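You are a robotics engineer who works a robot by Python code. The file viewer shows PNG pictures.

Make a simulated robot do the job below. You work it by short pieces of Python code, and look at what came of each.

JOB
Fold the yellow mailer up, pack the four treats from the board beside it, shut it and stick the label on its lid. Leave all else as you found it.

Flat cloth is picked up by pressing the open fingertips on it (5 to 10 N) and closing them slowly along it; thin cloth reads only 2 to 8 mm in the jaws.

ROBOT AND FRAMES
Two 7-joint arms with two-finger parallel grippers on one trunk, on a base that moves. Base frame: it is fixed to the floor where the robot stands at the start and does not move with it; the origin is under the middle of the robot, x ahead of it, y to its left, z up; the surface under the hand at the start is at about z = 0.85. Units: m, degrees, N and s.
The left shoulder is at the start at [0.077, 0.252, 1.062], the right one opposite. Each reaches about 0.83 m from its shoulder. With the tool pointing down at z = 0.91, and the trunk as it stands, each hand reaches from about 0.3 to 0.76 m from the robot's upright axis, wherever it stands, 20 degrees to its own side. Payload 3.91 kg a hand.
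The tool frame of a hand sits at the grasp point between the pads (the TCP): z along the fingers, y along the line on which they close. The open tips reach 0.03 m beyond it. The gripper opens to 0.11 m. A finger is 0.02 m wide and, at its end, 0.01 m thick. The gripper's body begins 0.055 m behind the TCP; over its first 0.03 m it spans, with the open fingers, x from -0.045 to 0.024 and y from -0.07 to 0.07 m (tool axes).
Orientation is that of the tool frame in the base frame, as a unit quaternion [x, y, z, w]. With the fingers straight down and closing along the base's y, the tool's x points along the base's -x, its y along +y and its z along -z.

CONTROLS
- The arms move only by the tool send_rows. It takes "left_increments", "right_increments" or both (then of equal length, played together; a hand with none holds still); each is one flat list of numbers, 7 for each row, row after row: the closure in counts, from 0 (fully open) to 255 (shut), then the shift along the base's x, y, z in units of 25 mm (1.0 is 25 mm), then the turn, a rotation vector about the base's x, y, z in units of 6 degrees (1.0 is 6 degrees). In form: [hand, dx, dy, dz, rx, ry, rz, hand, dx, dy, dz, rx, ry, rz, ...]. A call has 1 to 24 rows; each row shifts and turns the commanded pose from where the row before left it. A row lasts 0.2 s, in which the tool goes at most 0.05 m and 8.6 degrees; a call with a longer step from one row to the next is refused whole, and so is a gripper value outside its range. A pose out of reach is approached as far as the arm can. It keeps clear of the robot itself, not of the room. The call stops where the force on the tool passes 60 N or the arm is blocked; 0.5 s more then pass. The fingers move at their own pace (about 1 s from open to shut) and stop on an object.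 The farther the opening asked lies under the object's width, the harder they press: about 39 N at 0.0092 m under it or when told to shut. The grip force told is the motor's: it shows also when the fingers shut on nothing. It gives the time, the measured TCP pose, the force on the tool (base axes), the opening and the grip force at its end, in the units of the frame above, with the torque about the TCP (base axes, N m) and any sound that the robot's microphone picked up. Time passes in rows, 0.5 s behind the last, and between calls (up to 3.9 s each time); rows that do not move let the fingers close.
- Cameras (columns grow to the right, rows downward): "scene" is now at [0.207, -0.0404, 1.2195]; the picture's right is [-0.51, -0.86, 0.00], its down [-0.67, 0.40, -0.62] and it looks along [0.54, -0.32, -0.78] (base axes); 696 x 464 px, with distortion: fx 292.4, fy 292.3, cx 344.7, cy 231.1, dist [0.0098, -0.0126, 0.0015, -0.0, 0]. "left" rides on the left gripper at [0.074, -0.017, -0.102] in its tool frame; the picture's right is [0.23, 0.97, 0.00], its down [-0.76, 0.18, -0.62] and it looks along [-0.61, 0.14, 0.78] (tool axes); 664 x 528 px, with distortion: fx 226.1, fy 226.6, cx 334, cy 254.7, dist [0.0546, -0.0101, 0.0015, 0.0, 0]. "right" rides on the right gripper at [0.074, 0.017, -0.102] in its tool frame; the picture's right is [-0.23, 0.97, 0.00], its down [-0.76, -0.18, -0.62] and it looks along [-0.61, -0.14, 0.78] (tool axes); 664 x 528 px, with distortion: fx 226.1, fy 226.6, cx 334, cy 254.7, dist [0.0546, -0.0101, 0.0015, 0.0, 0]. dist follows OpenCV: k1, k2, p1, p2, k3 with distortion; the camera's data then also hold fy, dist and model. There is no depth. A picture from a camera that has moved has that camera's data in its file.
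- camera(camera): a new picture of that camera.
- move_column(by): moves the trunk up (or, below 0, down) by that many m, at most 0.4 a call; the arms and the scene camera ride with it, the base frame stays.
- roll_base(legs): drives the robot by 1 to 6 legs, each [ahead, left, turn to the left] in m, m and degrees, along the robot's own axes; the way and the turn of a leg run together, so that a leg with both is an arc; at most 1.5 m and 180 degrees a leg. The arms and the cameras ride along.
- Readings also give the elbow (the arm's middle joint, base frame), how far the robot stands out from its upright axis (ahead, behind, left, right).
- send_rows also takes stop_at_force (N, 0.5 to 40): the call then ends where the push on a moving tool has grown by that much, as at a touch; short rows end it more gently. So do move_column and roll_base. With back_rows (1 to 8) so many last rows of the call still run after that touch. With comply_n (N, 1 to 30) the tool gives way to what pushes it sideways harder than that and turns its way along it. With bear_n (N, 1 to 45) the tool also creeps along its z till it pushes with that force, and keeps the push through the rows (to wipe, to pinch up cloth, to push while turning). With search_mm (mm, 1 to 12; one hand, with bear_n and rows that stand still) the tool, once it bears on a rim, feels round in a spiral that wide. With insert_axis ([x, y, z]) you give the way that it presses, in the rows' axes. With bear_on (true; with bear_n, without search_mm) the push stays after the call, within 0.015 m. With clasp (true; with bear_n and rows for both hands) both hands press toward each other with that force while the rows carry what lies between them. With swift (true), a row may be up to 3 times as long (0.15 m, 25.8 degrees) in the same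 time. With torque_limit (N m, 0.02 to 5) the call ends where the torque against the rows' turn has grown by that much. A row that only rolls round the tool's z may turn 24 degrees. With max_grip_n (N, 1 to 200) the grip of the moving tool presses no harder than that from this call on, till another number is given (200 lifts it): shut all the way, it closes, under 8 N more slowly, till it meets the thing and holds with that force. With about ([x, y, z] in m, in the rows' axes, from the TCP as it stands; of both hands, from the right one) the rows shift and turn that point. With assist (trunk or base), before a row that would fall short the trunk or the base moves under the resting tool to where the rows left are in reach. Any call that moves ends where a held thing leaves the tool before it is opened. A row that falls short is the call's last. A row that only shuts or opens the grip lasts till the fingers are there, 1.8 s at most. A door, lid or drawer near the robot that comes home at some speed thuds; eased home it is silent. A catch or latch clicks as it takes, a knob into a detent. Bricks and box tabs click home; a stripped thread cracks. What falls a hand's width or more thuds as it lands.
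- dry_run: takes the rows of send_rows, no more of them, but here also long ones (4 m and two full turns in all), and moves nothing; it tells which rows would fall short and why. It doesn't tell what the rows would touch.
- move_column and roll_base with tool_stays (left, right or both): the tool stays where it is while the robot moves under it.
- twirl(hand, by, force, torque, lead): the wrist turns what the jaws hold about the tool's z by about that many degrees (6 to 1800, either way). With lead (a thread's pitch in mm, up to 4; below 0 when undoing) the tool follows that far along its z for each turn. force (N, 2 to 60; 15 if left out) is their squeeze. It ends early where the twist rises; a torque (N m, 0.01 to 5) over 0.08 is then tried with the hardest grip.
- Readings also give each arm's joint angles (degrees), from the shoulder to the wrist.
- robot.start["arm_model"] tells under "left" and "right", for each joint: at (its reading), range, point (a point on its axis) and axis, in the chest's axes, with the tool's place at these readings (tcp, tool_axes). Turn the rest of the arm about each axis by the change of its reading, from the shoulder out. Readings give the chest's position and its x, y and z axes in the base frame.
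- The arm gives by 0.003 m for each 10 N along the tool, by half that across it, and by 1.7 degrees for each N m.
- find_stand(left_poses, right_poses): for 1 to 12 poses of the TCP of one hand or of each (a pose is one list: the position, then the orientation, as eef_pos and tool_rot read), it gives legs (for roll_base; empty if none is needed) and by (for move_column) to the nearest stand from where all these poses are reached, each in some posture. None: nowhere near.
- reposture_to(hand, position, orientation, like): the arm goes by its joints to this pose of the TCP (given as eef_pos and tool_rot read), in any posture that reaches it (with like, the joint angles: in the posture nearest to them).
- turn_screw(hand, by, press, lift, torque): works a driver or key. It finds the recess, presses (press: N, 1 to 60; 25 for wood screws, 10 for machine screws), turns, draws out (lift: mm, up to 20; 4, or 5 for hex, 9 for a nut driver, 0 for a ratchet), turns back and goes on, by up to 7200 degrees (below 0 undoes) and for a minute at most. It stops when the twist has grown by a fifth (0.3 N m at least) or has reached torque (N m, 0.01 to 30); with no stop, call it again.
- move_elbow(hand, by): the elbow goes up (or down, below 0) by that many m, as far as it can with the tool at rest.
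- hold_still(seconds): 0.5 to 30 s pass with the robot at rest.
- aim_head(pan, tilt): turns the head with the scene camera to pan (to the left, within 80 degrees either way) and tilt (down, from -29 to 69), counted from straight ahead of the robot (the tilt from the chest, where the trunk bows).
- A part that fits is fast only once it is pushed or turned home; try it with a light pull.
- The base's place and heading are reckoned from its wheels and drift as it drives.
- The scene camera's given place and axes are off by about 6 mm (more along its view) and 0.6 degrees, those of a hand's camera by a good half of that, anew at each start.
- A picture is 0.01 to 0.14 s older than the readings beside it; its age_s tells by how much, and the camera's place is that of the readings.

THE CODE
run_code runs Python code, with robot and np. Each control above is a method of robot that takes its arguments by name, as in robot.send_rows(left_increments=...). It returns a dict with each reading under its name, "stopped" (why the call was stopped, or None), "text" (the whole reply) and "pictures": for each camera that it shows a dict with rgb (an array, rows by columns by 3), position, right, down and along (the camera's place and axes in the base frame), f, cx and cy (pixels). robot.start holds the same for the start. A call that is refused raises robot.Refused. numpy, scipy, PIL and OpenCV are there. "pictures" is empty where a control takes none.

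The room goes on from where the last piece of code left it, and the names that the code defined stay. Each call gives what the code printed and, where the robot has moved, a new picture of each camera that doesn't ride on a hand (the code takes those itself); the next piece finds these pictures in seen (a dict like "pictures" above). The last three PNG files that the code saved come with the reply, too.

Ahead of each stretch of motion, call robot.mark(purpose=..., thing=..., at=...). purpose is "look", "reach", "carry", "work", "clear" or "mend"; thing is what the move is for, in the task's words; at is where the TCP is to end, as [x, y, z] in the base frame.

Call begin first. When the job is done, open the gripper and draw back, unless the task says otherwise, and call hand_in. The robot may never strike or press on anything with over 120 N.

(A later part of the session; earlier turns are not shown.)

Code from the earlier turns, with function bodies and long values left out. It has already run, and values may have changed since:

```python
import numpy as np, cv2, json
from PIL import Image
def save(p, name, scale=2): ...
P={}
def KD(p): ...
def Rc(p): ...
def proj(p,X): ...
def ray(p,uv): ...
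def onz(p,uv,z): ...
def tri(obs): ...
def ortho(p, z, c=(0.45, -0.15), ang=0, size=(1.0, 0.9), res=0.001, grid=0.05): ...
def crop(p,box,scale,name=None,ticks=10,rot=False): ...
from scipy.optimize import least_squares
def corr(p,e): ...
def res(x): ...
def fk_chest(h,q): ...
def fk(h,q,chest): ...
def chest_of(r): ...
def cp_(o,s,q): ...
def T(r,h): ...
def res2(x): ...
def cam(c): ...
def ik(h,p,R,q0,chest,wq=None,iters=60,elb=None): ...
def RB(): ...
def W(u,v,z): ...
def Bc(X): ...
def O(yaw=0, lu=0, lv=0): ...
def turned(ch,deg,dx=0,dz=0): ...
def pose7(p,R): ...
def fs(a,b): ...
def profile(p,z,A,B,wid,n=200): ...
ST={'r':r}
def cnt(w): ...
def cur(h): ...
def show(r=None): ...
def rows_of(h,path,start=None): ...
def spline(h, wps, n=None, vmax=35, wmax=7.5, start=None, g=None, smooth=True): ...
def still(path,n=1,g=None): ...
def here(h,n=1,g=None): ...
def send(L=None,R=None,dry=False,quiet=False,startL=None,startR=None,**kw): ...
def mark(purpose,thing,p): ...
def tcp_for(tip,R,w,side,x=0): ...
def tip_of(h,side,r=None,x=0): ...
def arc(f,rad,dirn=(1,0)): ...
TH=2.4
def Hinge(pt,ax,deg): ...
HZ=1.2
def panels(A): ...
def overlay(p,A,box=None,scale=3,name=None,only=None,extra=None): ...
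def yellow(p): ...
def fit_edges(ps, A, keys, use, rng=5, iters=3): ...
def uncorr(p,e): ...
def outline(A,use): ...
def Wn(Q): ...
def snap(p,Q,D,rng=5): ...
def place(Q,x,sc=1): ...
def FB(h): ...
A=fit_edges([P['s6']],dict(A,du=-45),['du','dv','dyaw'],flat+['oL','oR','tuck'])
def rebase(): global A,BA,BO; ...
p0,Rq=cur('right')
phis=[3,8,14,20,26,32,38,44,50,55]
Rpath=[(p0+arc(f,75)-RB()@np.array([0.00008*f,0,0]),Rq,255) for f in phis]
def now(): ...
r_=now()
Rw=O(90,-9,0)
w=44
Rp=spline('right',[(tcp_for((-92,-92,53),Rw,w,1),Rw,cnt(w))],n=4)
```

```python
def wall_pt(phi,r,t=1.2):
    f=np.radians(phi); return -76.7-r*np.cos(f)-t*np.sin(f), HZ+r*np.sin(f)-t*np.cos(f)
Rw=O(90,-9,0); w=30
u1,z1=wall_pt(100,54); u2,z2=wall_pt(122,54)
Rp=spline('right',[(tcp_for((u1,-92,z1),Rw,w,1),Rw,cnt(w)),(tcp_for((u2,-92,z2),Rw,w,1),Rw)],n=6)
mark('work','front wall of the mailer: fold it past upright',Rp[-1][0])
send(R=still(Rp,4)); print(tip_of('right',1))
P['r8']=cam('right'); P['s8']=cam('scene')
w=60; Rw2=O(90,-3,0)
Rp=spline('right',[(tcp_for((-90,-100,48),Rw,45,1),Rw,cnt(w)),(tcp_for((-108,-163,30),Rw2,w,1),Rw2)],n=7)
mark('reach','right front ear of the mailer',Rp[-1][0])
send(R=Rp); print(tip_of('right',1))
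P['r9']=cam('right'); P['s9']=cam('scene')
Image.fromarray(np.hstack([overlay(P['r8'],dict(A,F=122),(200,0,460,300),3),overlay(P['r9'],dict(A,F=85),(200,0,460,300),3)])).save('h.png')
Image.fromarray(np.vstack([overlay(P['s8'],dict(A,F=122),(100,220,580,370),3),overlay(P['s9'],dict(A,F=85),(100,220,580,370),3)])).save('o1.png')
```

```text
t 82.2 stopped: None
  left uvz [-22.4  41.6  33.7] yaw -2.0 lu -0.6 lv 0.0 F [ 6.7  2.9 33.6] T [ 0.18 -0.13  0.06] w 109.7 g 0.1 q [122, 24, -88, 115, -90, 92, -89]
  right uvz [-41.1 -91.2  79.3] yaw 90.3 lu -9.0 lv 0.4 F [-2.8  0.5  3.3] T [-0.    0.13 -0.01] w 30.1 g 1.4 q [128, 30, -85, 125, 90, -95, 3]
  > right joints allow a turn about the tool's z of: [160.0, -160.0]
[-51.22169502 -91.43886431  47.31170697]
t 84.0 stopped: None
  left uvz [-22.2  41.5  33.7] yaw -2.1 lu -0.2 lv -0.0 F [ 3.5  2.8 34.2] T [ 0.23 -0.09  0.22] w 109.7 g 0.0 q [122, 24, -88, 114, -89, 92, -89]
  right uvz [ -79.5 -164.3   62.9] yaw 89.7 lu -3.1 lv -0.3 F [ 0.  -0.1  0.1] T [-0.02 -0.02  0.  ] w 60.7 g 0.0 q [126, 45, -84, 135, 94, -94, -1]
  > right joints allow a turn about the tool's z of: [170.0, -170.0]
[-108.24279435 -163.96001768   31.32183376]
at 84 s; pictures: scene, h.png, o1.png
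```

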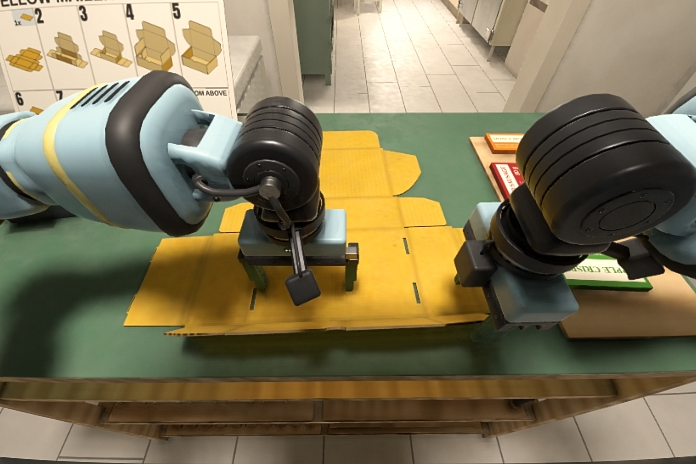

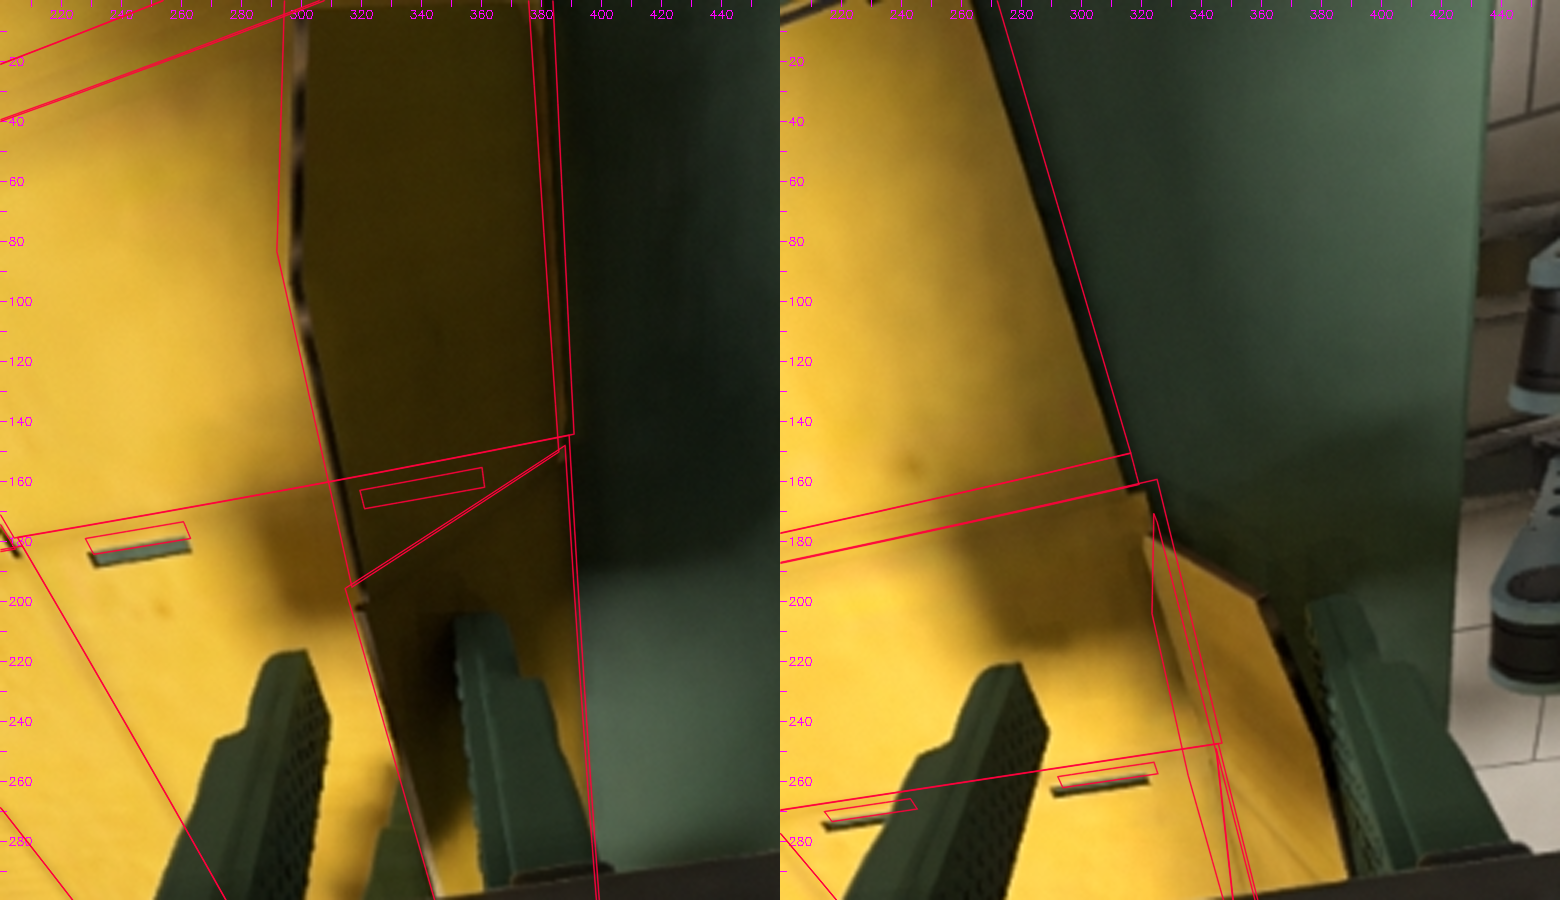

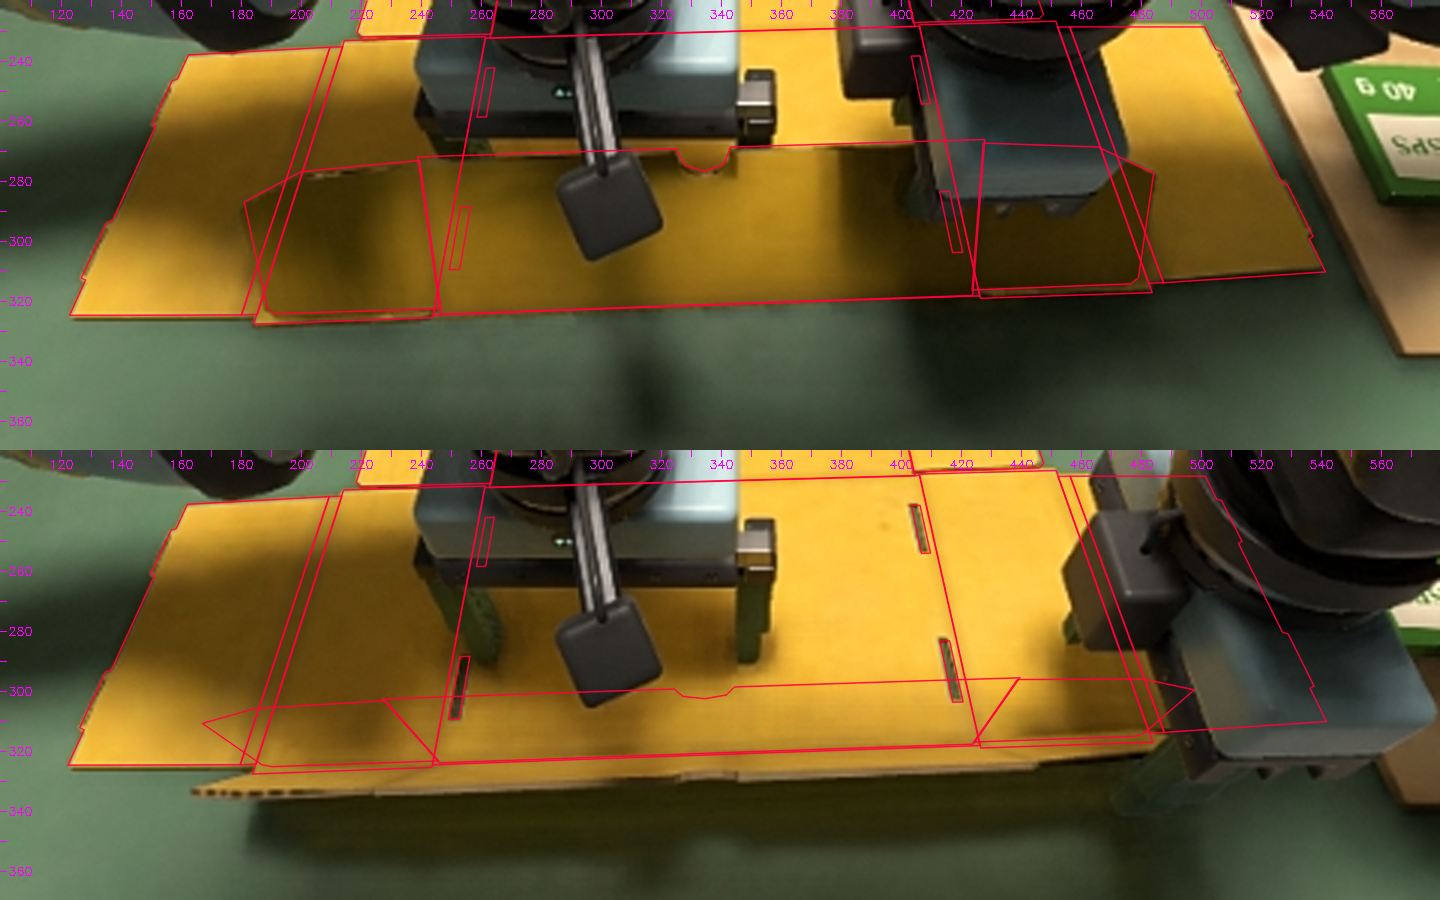

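```python
p,Rq=cur('left')
Lp=spline('left',[(p+[0,0,0.012],Rq),(W(10,41,48),O(-1)),(W(40,40,43),O(0))],n=6)
Rw=O(90,-5,0); w=96
Rp=spline('right',[(tcp_for((-132,-92,32),Rw,w,1),Rw,cnt(w))],n=6)
mark('reach','yellow mailer: hold its bottom farther back',W(40,40,33))
send(L=Lp,R=Rp)
P['r9']=cam('right'); P['s9']=cam('scene')
def touch(h,depth=16,force=3,n=None,dirn=(0,0,-1),quiet=True):
    p,Rq=cur(h); tgt=p+RB()@np.array(dirn)*depth/1000
    path=spline(h,[(tgt,Rq)],n=n or int(depth/2),smooth=False)
    r=send(**{h[0].upper():path},stop_at_force=force,quiet=quiet); print('touch',h,np.round(Bc(cur(h)[0]),1),np.round(FB(h),1),(r['stopped'] or 'NO TOUCH')[:18]); return r
touch('left',depth=Bc(cur('left')[0])[2]-28,force=4)
send(L=here('left',3),bear_n=28,bear_on=True)
P['s10']=cam('scene')
A=fit_edges([P['s10']],dict(A,F=55),['du','dv','dyaw'],['BR','iL','iR','wR','tuck'])
for k in ['s9','s10']: A_=fit_edges([P[k]],A,['F'],['F','FL','FR'],rng=7)
overlay(P['s10'],A_,(100,200,580,400),3,'o1.png');
```

```text
t 85.6 stopped: None
  left uvz [35.8 40.1 34. ] yaw -0.5 lu 0.9 lv 0.0 F [-2.7  1.2 11.5] T [ 0.01 -0.02  0.02] w 109.5 g 0.1 q [121, 22, -88, 101, -90, 92, -99]
  right uvz [-87.2 -91.2  65. ] yaw 89.8 lu -4.8 lv 0.0 F [ 0.2 -0.2 -0.1] T [-0.01 -0.   -0.01] w 96.3 g 0.1 q [126, 30, -86, 132, 92, -94, 10]
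  > left joints allow a turn about the tool's z of: [70.0, -270.0]
  > right joints allow a turn about the tool's z of: [160.0, -180.0]
touch left [38.5 41.3 34.8] [-1.2 -0.6  4.3] stopped in row 3 (
t 87.5 stopped: None
  left uvz [38.1 41.3 34.6] yaw -0.6 lu -0.1 lv -0.0 F [ 0.1 -0.8 27.9] T [ 0.22 -0.01 -0.04] w 109.8 g 0.0 q [121, 22, -88, 102, -90, 92, -99]
  right uvz [-87.4 -92.3  65.2] yaw 89.8 lu -4.9 lv 0.1 F [-0.1  0.5 -0.3] T [ 0.01 -0.03  0.  ] w 96.3 g 0.0 q [126, 30, -86, 132, 92, -94, 10]
  > left joints allow a turn about the tool's z of: [70.0, -270.0]
{'du': 18.04, 'dv': -0.62, 'dyaw': -0.2} n 101 med 0.28
{'F': 64.71} n 20 med 1.07
{'F': 64.93} n 15 med 1.57
at 87 s; pictures: scene, o1.png
```

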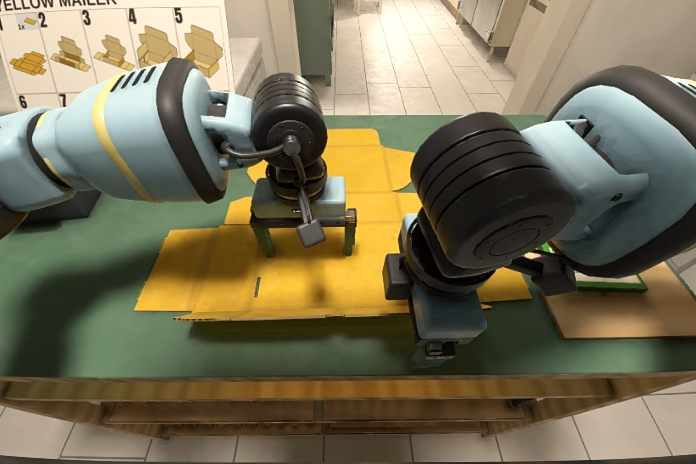

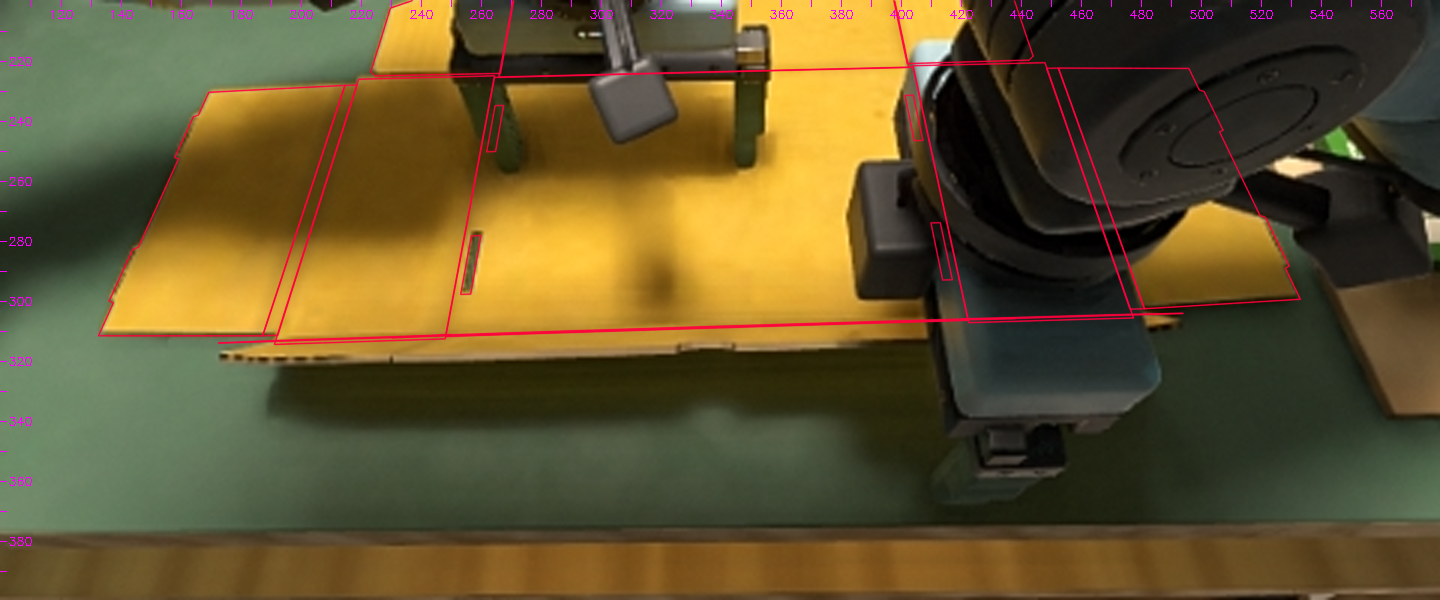

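```python
rebase()
def mpt(A,panel,uv_,z=TH):
    M=panels(A)[panel][0]; return (M@np.array([uv_[0],uv_[1],z,1]))[:3]
def fit_pts(obs,A,keys):
    # obs: (picture, panel, flat (u,v), pixel)
    def f(x):
        B=dict(A); B.update(zip(keys,x))
        return np.concatenate([proj(p,W(*mpt(B,pn,q,1.2)))[0]-np.array(px) for p,pn,q,px in obs])
    s=least_squares(f,[A[k] for k in keys]); B=dict(A); B.update(zip(keys,s.x))
    print({k:round(float(B[k]),1) for k in keys},'res',np.round(s.fun,1)); return B
A=fit_pts([(P['s10'],'F',(-151.6,11),cp_((100,200),3,(679,347))),(P['s10'],'F',(-151.6,-11),cp_((100,200),3,(735,346))),(P['s10'],'F',(-151.6,115.5),cp_((100,200),3,(391,358)))],dict(A,F=58),['F'])
show()
Rw=O(90,-6,0); w=60
wp=[]
for ph,r_,w in [(75,56,50),(100,52,40),(125,52,30),(145,54,20),(160,56,12),(171,58,8)]:
    u_,z_=wall_pt(ph,r_); wp.append((tcp_for((u_,-90,z_),Rw,w,1),Rw,cnt(w))); print(ph,np.round(Bc(wp[-1][0]),1))
```

```text
{'F': 60.5} res [-1.   0.3  0.2 -0.  -0.4 -0.3]
t 87.5 stopped: None
  left uvz [20.  41.9 34.6] yaw -0.4 lu -0.1 lv -0.0 F [ 0.1 -0.8 27.9] T [ 0.22 -0.01 -0.04] w 109.8 g 0.0 q [121, 22, -88, 102, -90, 92, -99]
  right uvz [-105.2  -92.1   65.2] yaw 90.0 lu -4.9 lv 0.1 F [-0.1  0.5 -0.3] T [ 0.01 -0.03  0.  ] w 96.3 g 0.0 q [126, 30, -86, 132, 92, -94, 10]
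  > left joints allow a turn about the tool's z of: [70.0, -270.0]
75 [-70.6 -90.   87.4]
100 [-52.1 -90.   84.5]
125 [-36.1 -90.   75.9]
145 [-26.3 -90.   64. ]
160 [-21.7 -90.   51.9]
171 [-18.8 -90.   41.7]
at 87 s; pictures: none, as the robot has not moved
```

```python
wp=[]
for ph,r_,w in [(70,56,60),(100,53,44),(125,53,40),(145,54,36),(160,55,36),(168,55,36)]:
    u_,z_=wall_pt(ph,r_); wp.append((tcp_for((u_,-95,z_+0.5),Rw,w,1),Rw,cnt(w)))
Rp=spline('right',wp,n=10)
mark('work','front wall of the mailer: crease it flat',Rp[-1][0]-[0,0,0.007])
send(R=Rp); print(tip_of('right',1))
touch('right',depth=8.5,force=4,n=4); print(tip_of('right',1))
P['r8']=cam('right'); P['s8']=cam('scene')
p,Rq=cur('right'); w=60
Rw2=O(90,-3,0)
wp=[]
for ph,r_ in [(150,55),(120,55),(95,52)]:
    u_,z_=wall_pt(ph,r_); wp.append((tcp_for((u_-2,-95-(175-ph)*0.3,z_+1),Rw,36,1),Rw,cnt(36)))
wp.append((tcp_for((-95,-165,25),Rw2,50,1),Rw2,cnt(50)))
Rp=spline('right',wp,n=9)
mark('reach','right front ear of the mailer',Rp[-1][0])
send(R=Rp); print(tip_of('right',1))
P['r9']=cam('right'); P['s9']=cam('scene')
Image.fromarray(np.hstack([overlay(P['r8'],dict(A,F=175),(200,0,460,300),3),overlay(P['r9'],dict(A,F=87),(200,0,460,300),3)])).save('h.png')
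Image.fromarray(np.vstack([overlay(P['s8'],dict(A,F=175),(100,220,580,370),3),overlay(P['s9'],dict(A,F=87),(100,220,580,370),3)])).save('o1.png')
```

```text
t 89.9 stopped: None
  left uvz [19.8 42.  34.6] yaw -0.3 lu -0.2 lv 0.1 F [ 3.6  2.3 29.6] T [ 0.23 -0.03 -0.07] w 109.8 g 0.1 q [121, 22, -88, 101, -91, 92, -99]
  right uvz [-13.6 -92.9  60.2] yaw 90.2 lu -4.7 lv -0.1 F [-12.6  -3.   26.7] T [-0.15  0.92 -0.02] w 37.3 g 5.1 q [124, 29, -86, 114, 88, -93, -7]
  > right joints allow a turn about the tool's z of: [180.0, -160.0]
[-29.74122501 -92.90886444  28.76032035]
touch right [-10.4 -93.5  53.7] [-5.1  0.1  4.7] stopped in row 3 (
[-25.85395193 -93.48782434  22.18111226]
t 93.9 stopped: None
  left uvz [20.  42.  34.6] yaw -0.3 lu -0.0 lv -0.0 F [-0.7  0.6 29.5] T [0.26 0.01 0.  ] w 109.8 g 0.1 q [121, 22, -88, 101, -91, 92, -99]
  right uvz [ -68.4 -166.6   54.2] yaw 89.8 lu -4.1 lv -0.2 F [ 0.3 -0.1  0.2] T [ 0.03  0.02 -0.01] w 49.9 g 0.3 q [122, 45, -85, 131, 89, -93, -6]
  > right joints allow a turn about the tool's z of: [170.0, -160.0]
[ -91.17564592 -166.36545429   22.50161294]
at 94 s; pictures: scene, h.png, o1.png
```

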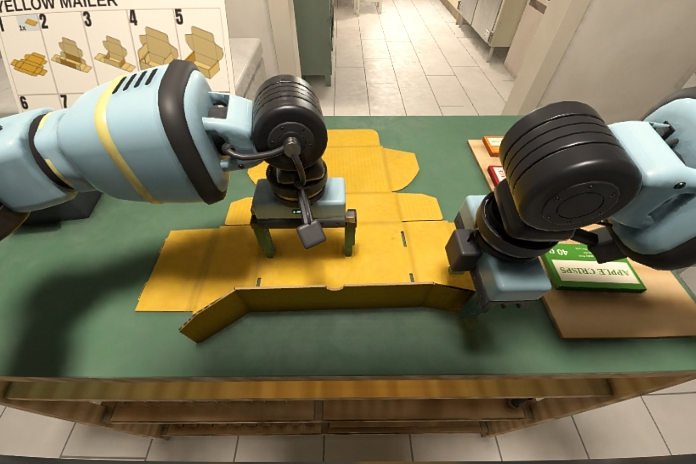

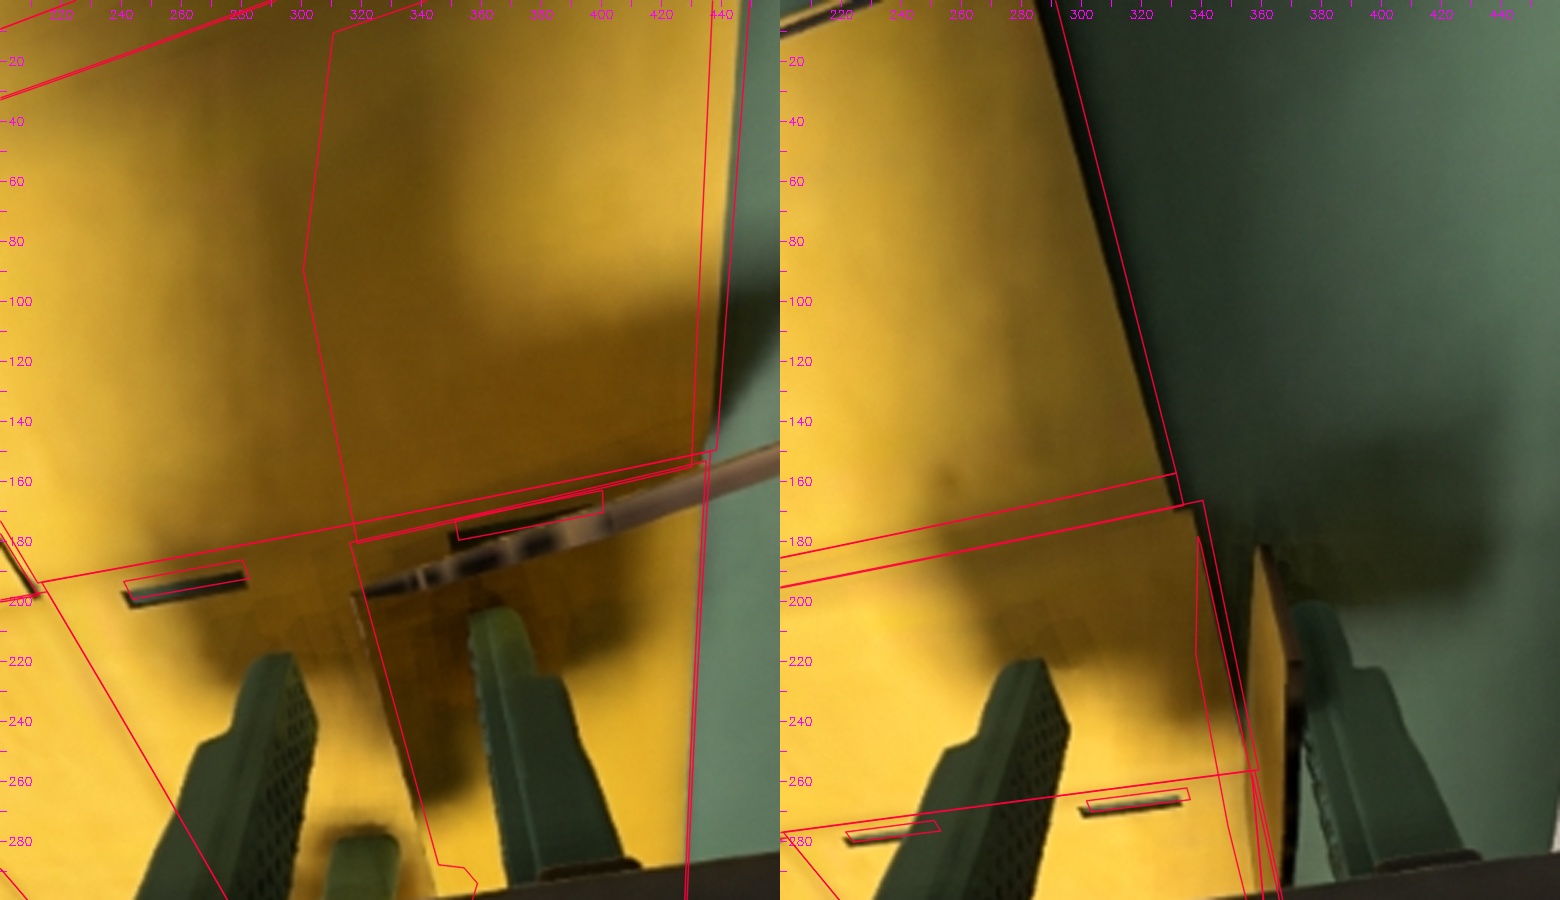

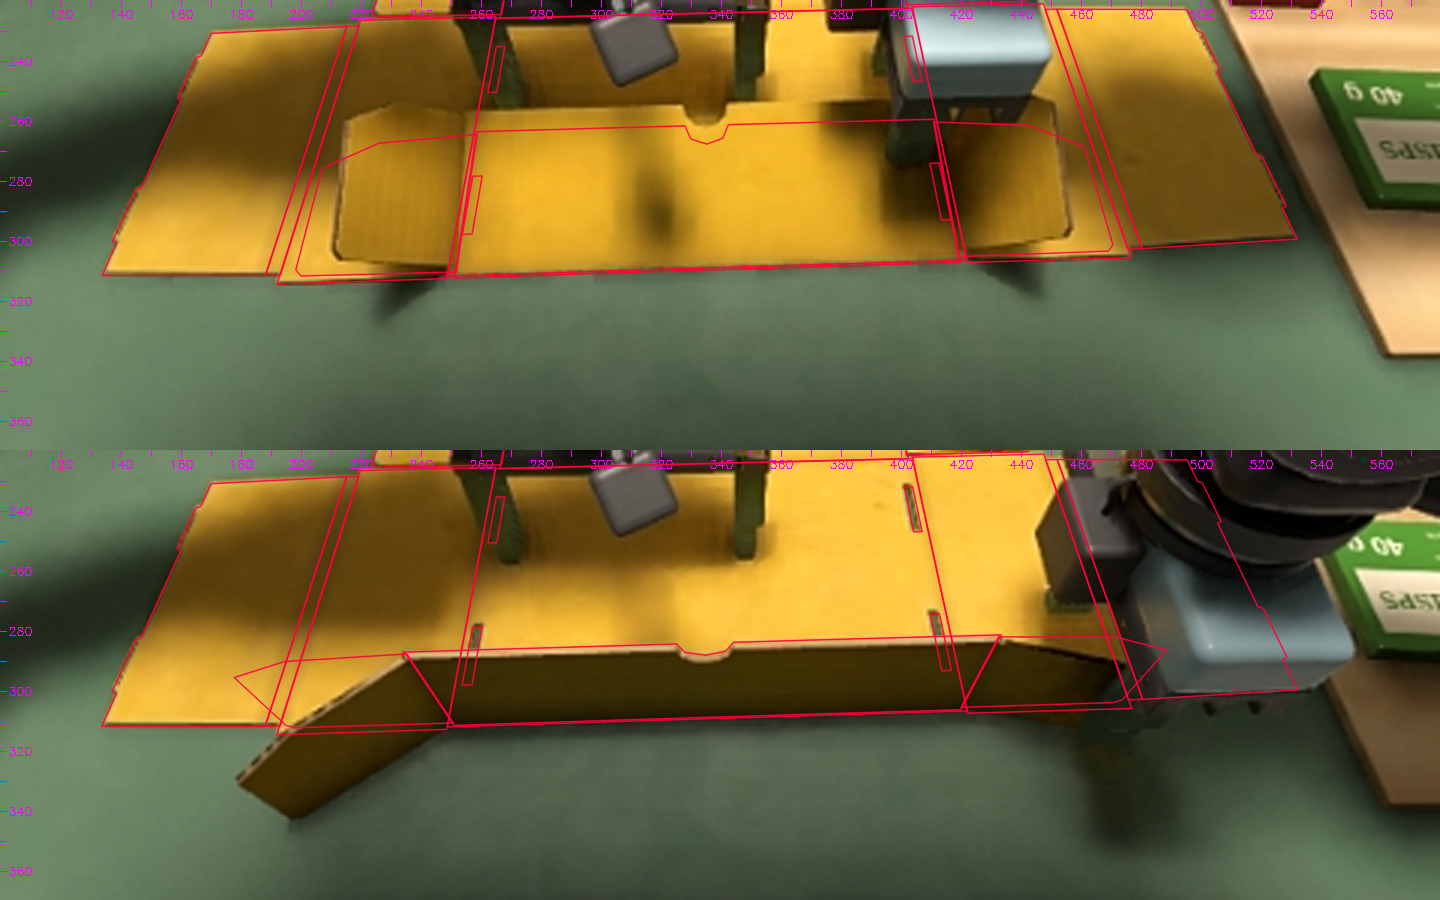

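```python
def ear_path(h,end,side,eps_list,r_=48,z=9,w=36,lean=14,lu=0,sgn=1):
    # end: -1 front, +1 back; side: +1 left, -1 right ; finger on the outside of the wall pushes
    out=[]
    Rw=O(90,lu,side*lean)
    for e in eps_list:
        a=np.radians(e); d=np.array([-end*np.sin(a),side*np.cos(a)]); n=np.array([-end*np.cos(a),-side*np.sin(a)])
        c=np.array([end*76.7,side*115])+r_*d-n*(5*abs(n[0])+10*abs(n[1])+1.2)
        out.append((tcp_for((c[0]-end*5,c[1],z),Rw,w,-end),Rw,cnt(w)))
    return out
wp=ear_path('right',-1,-1,[10,30,50,70,90,110,130,150,163,171],lu=-1)
Rp=spline('right',wp,n=13)
send(R=Rp,dry=True)
mark('work','right front ear: fold it in',Rp[-1][0])
send(R=still(Rp,2)); print(tip_of('right',1))
P['r8']=cam('right'); P['s8']=cam('scene')
a=overlay(P['r8'],dict(A,F=84,FR=171,FL=-30),(150,60,500,310),3); b=overlay(P['s8'],dict(A,F=84,FR=171,FL=-30),(150,200,500,370),3)
Image.fromarray(np.vstack([a,b])).save('h.png')
```

```text
dry 13 rows: every row is in reach
t 97.1 stopped: None
  left uvz [20.  42.  34.6] yaw -0.3 lu 0.1 lv -0.1 F [-1.2  0.3 27.7] T [0.2  0.01 0.03] w 109.8 g 0.1 q [121, 22, -88, 101, -91, 92, -99]
  right uvz [-39.7 -75.7  37.3] yaw 90.0 lu -0.8 lv -13.8 F [ 2.2 -3.   1.1] T [-0.04  0.01  0.05] w 35.4 g 0.0 q [117, 34, -84, 120, 89, -81, -7]
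  > right joints allow a turn about the tool's z of: [180.0, -160.0]
[-57.02139295 -68.50833335   7.9113989 ]
at 97 s; pictures: scene, h.png
```

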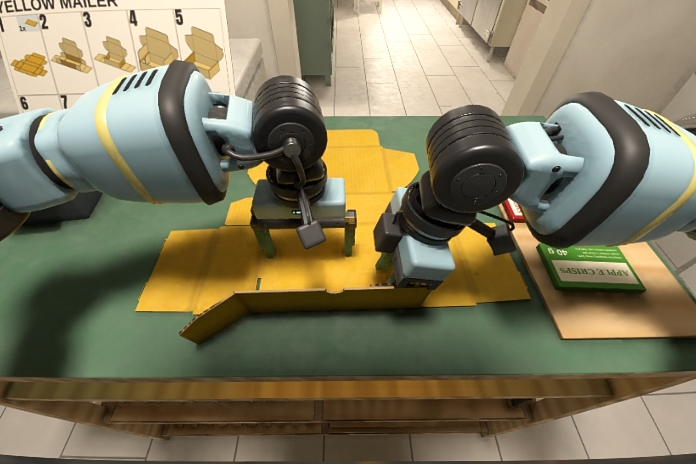

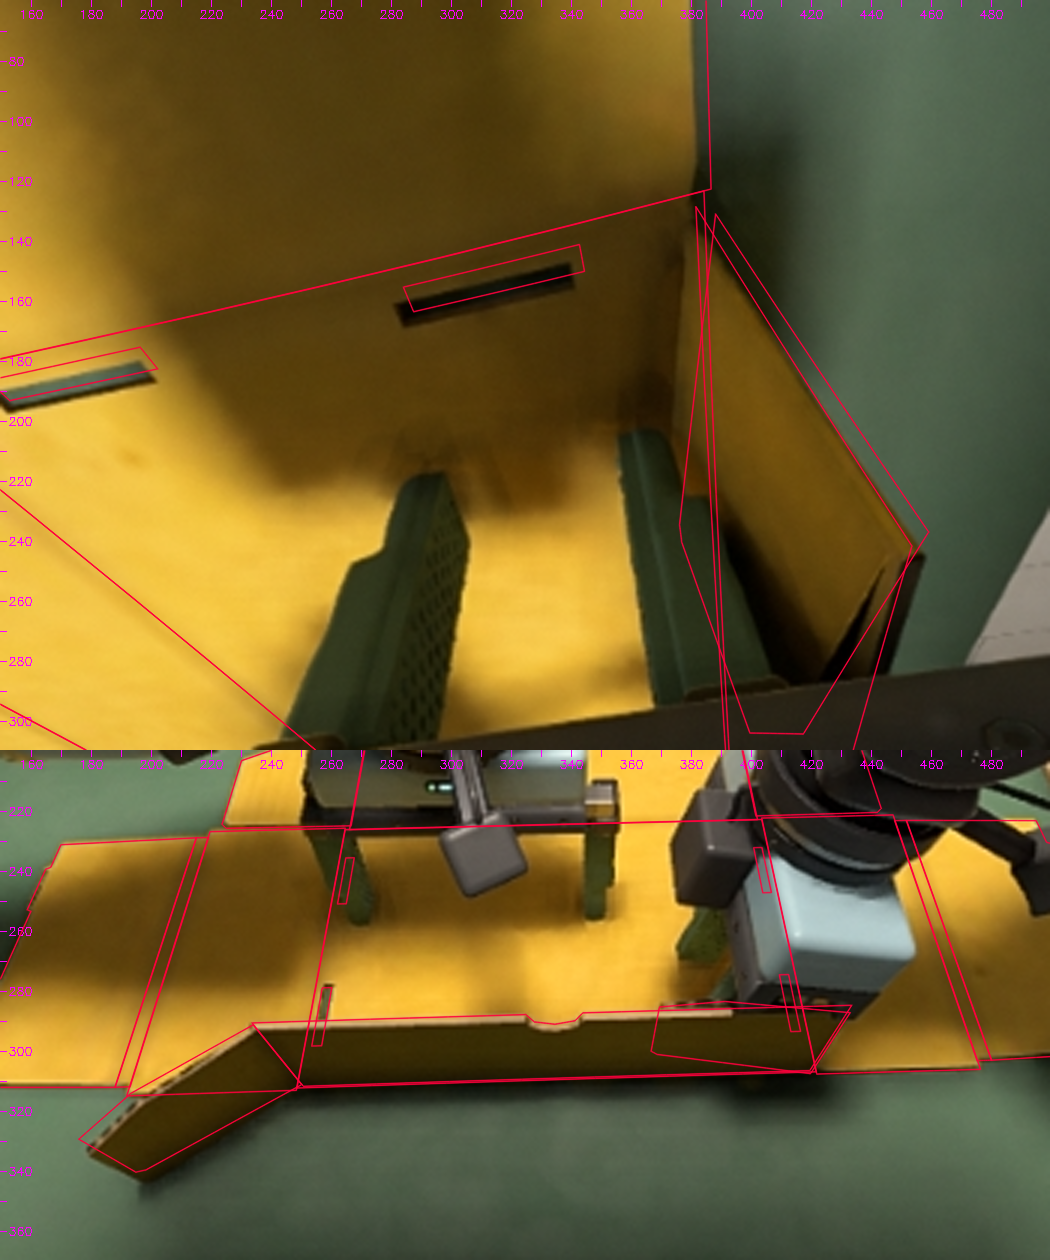

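```python
a=ear_path('right',-1,-1,[135],z=22,lu=-1)+ear_path('right',-1,-1,[95],z=50,lu=-1)
Rs=O(0,0,-3.6); w=76
wp=a+[(W(-5,-165,95),O(70,0,-10),cnt(w)),(W(10,-215,80),O(25,0,-5)),(tcp_for((12,-277.5,25),Rs,w,-1),Rs),(tcp_for((12,-277.5,11),Rs,w,-1),Rs)]
Rp=spline('right',wp,wmax=8.2)
send(R=Rp,dry=True)
mark('reach','right side flap of the mailer',Rp[-1][0])
send(R=Rp); print(tip_of('right',-1))
P['r9']=cam('right'); P['s9']=cam('scene')
A=dict(A,F=86,FR=85,FL=-30)
a=overlay(P['r9'],A,(150,60,500,310),3); b=overlay(P['s9'],A,(150,200,500,370),3)
Image.fromarray(np.vstack([a,b])).save('h.png')
```

```text
dry 17 rows: every row is in reach
t 100.9 stopped: None
  left uvz [20.  42.  34.6] yaw -0.3 lu 0.1 lv -0.1 F [ 0.3 -0.9 27.6] T [0.21 0.02 0.02] w 109.8 g 0.1 q [120, 22, -88, 101, -91, 92, -99]
  right uvz [  12.6 -240.6   43. ] yaw 0.0 lu -0.1 lv -3.8 F [-0.7 -0.   0.2] T [-0.   -0.02  0.01] w 76.0 g 0.0 q [122, 52, -87, 112, 93, -89, 59]
  > right joints allow a turn about the tool's z of: [110.0, -230.0]
[  12.60445331 -276.5148836    10.52036608]
at 101 s; pictures: scene, h.png
```

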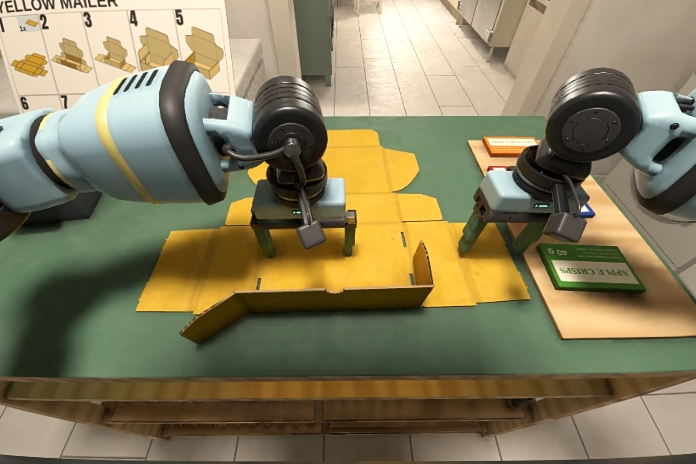

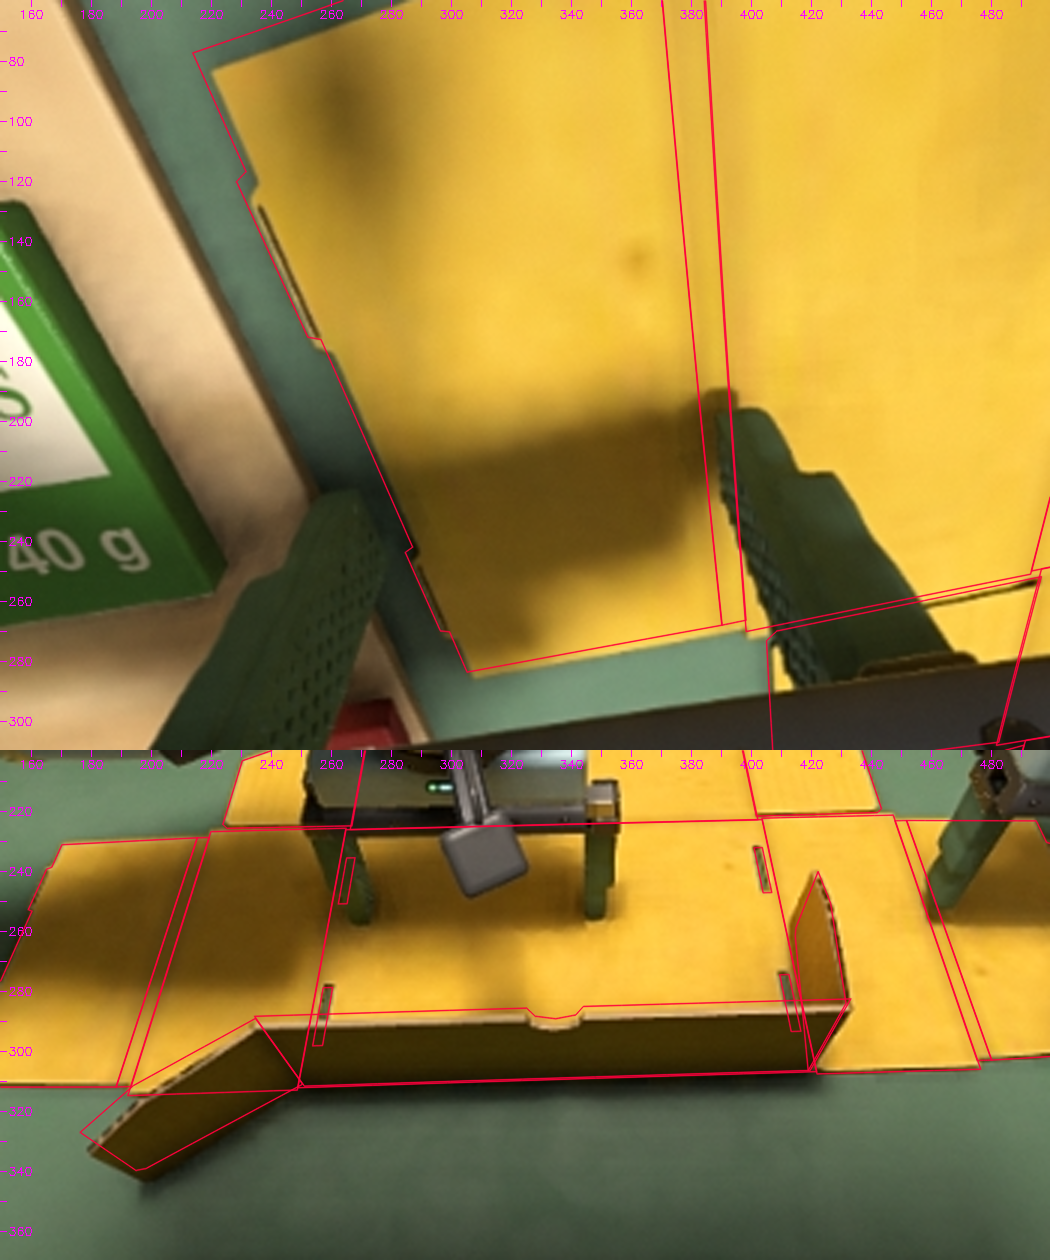

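```python
def catch(h,side,grip,pre=2.5,n=6):
    touch(h,depth=tip_of(h,side)[2]+3,force=2.5,n=7); print('tip',np.round(tip_of(h,side),1))
    p,Rq=cur(h)
    path=[(p-[0,0,0.001],Rq,255),(p-[0,0,0.002],Rq,255)]+[(p-[0,0,pre/1000],Rq,255)]*(n-2)
    send(**{h[0].upper():path},max_grip_n=grip); print('tip',np.round(tip_of(h,side),1))
mark('reach','right side flap of the mailer',cur('right')[0]-[0,0,0.009])
catch('right',-1,5.5)
crop(cam('right'),(200,150,420,320),5,'h.png');
```

```text
touch right [  13.2 -241.1   33. ] [-0.7  0.8  0.8] stopped in row 7 (
tip [  13.3 -277.1    0.6]
t 104.4 stopped: None
  left uvz [20.  42.  34.6] yaw -0.3 lu 0.1 lv -0.1 F [ 0.5  2.6 27.8] T [ 0.2   0.   -0.03] w 109.8 g 0.0 q [120, 22, -88, 101, -91, 92, -99]
  right uvz [  11.8 -245.5   31.1] yaw -0.1 lu -0.1 lv -3.0 F [ 1.6 -7.6  3.2] T [-0.35  0.06  0.04] w 57.4 g 3.7 q [120, 52, -88, 112, 91, -89, 58]
  > right joints allow a turn about the tool's z of: [110.0, -230.0]
tip [  11.8 -272.6   -0.4]
at 105 s; pictures: scene, h.png
```

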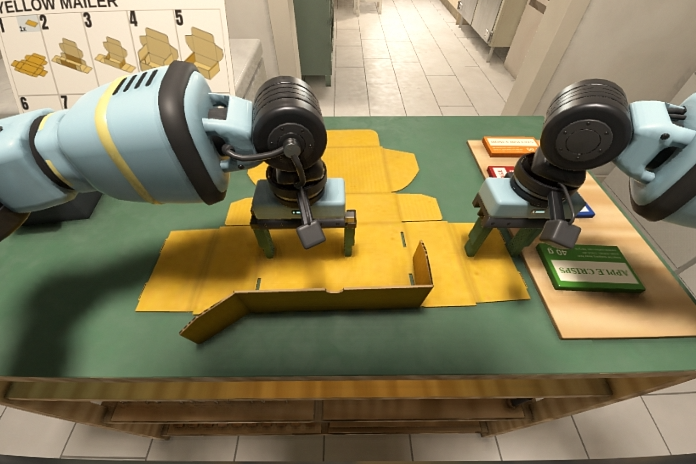

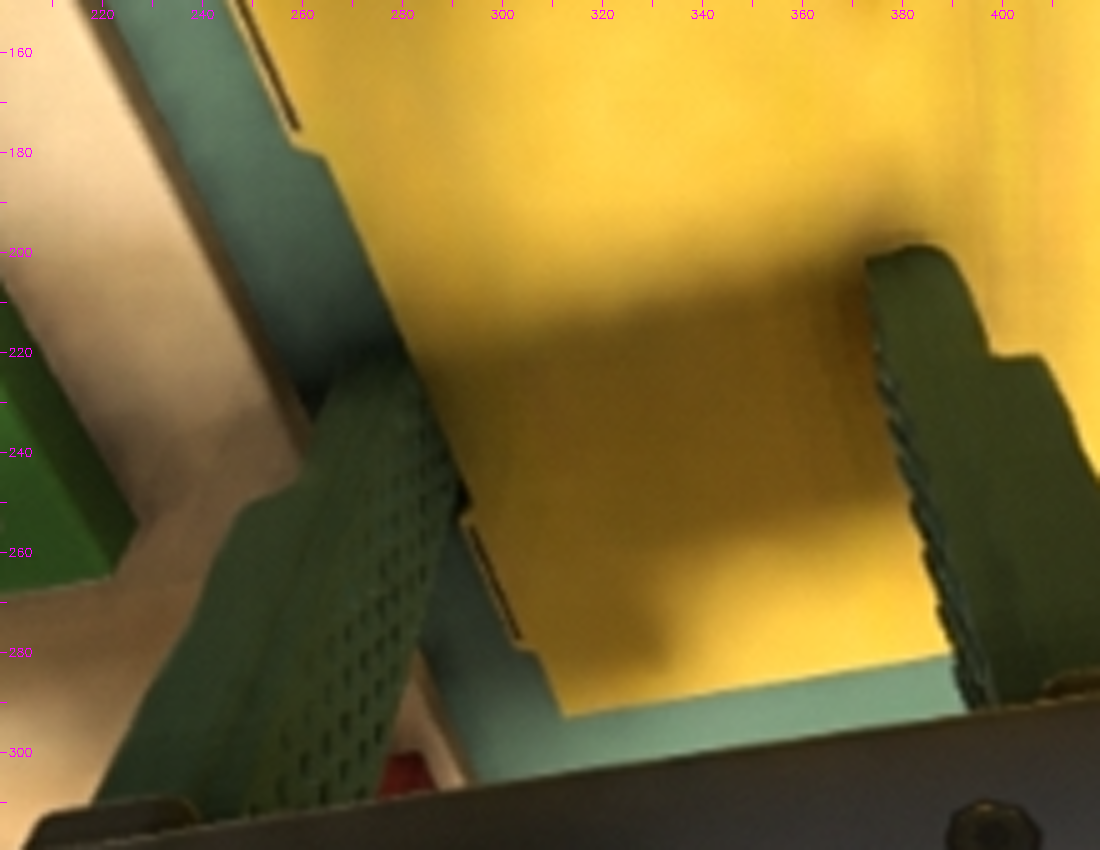

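```python
def lift_arc(h,rad,dirn,phis,pre=2.0):
    p0,Rq=cur(h)
    return [(p0+arc(f,rad,dirn)+np.array([0,0,pre/1000]),Rq,255) for f in phis]
Rp=lift_arc('right',77,(0,1),[3,9,17,26,35,44,52,58])
mark('work','right side flap: crease it up',Rp[-1][0])
send(R=Rp); print(tip_of('right',-1))
P['r9']=cam('right'); P['s9']=cam('scene')
a=overlay(P['r9'],dict(A,sR=30,iR=30),(150,60,500,310),3); b=overlay(P['s9'],dict(A,sR=30,iR=30),(250,170,600,340),3)
Image.fromarray(np.vstack([a,b])).save('h.png')
```

```text
t 108.0 stopped: None
  left uvz [20.  42.  34.6] yaw -0.3 lu 0.1 lv -0.1 F [-1.5 -0.5 28.1] T [ 0.25 -0.02 -0.01] w 109.8 g 0.2 q [120, 22, -88, 101, -91, 92, -99]
  right uvz [  12.4 -204.8   97.9] yaw -0.1 lu -0.0 lv -3.5 F [-0.5  0.5 -0.4] T [-0.01  0.02  0.02] w 41.1 g 0.5 q [126, 46, -83, 111, 98, -95, 64]
  > right joints allow a turn about the tool's z of: [110.0, -230.0]
[  12.41534493 -223.50224009   66.70626753]
at 109 s; pictures: scene, h.png
```

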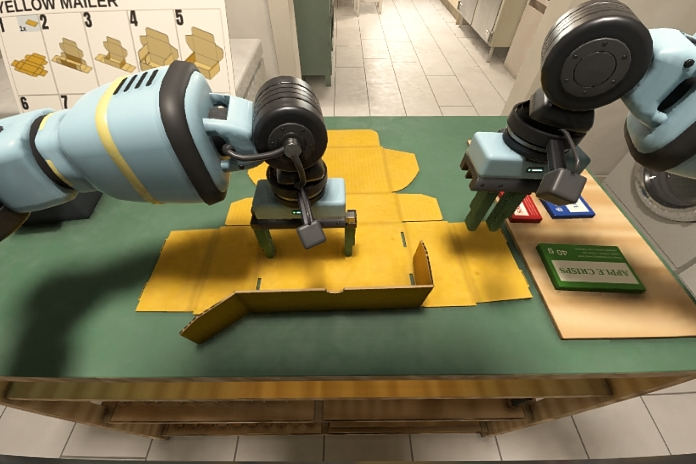

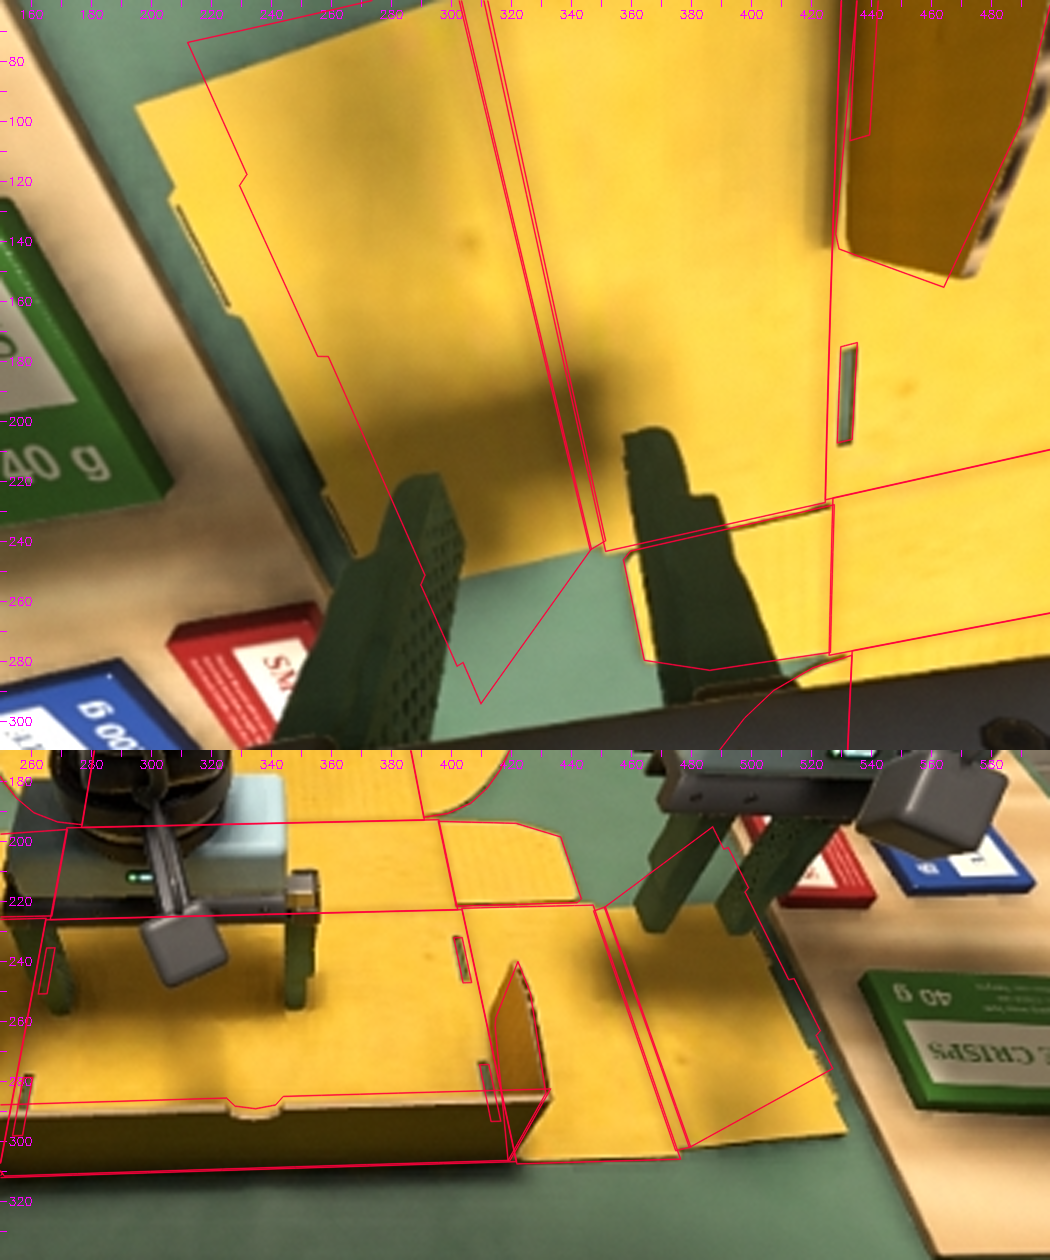

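```python
P['r10']=cam('right'); P['s10']=cam('scene')
B=dict(A)
print('scene'); B1=fit_edges([P['s10']],B,['iR'],['iR'])
print('scene before'); B1=fit_edges([P['s8']],B,['iR'],['iR'])
B2=fit_edges([P['r10']],B,['du','dv','dyaw'],['BR','oR','wR'])
B2=fit_edges([P['r10']],B2,['iR'],['iR'])
Image.fromarray(np.vstack([crop(P[k],(440,240,560,320),8) for k in ['s8','s10']])).save('c1.png')
overlay(P['r10'],dict(B2,iR=0),(150,0,500,310),4,'h.png');
```

```text
scene
{'iR': 3.34} n 32 med 0.78
scene before
{'iR': -0.49} n 32 med 1.03
{'du': -0.27, 'dv': 0.0, 'dyaw': 0.31} n 18 med 0.07
{'iR': 0.7} n 36 med 0.89
at 110 s; pictures: c1.png, h.png
```

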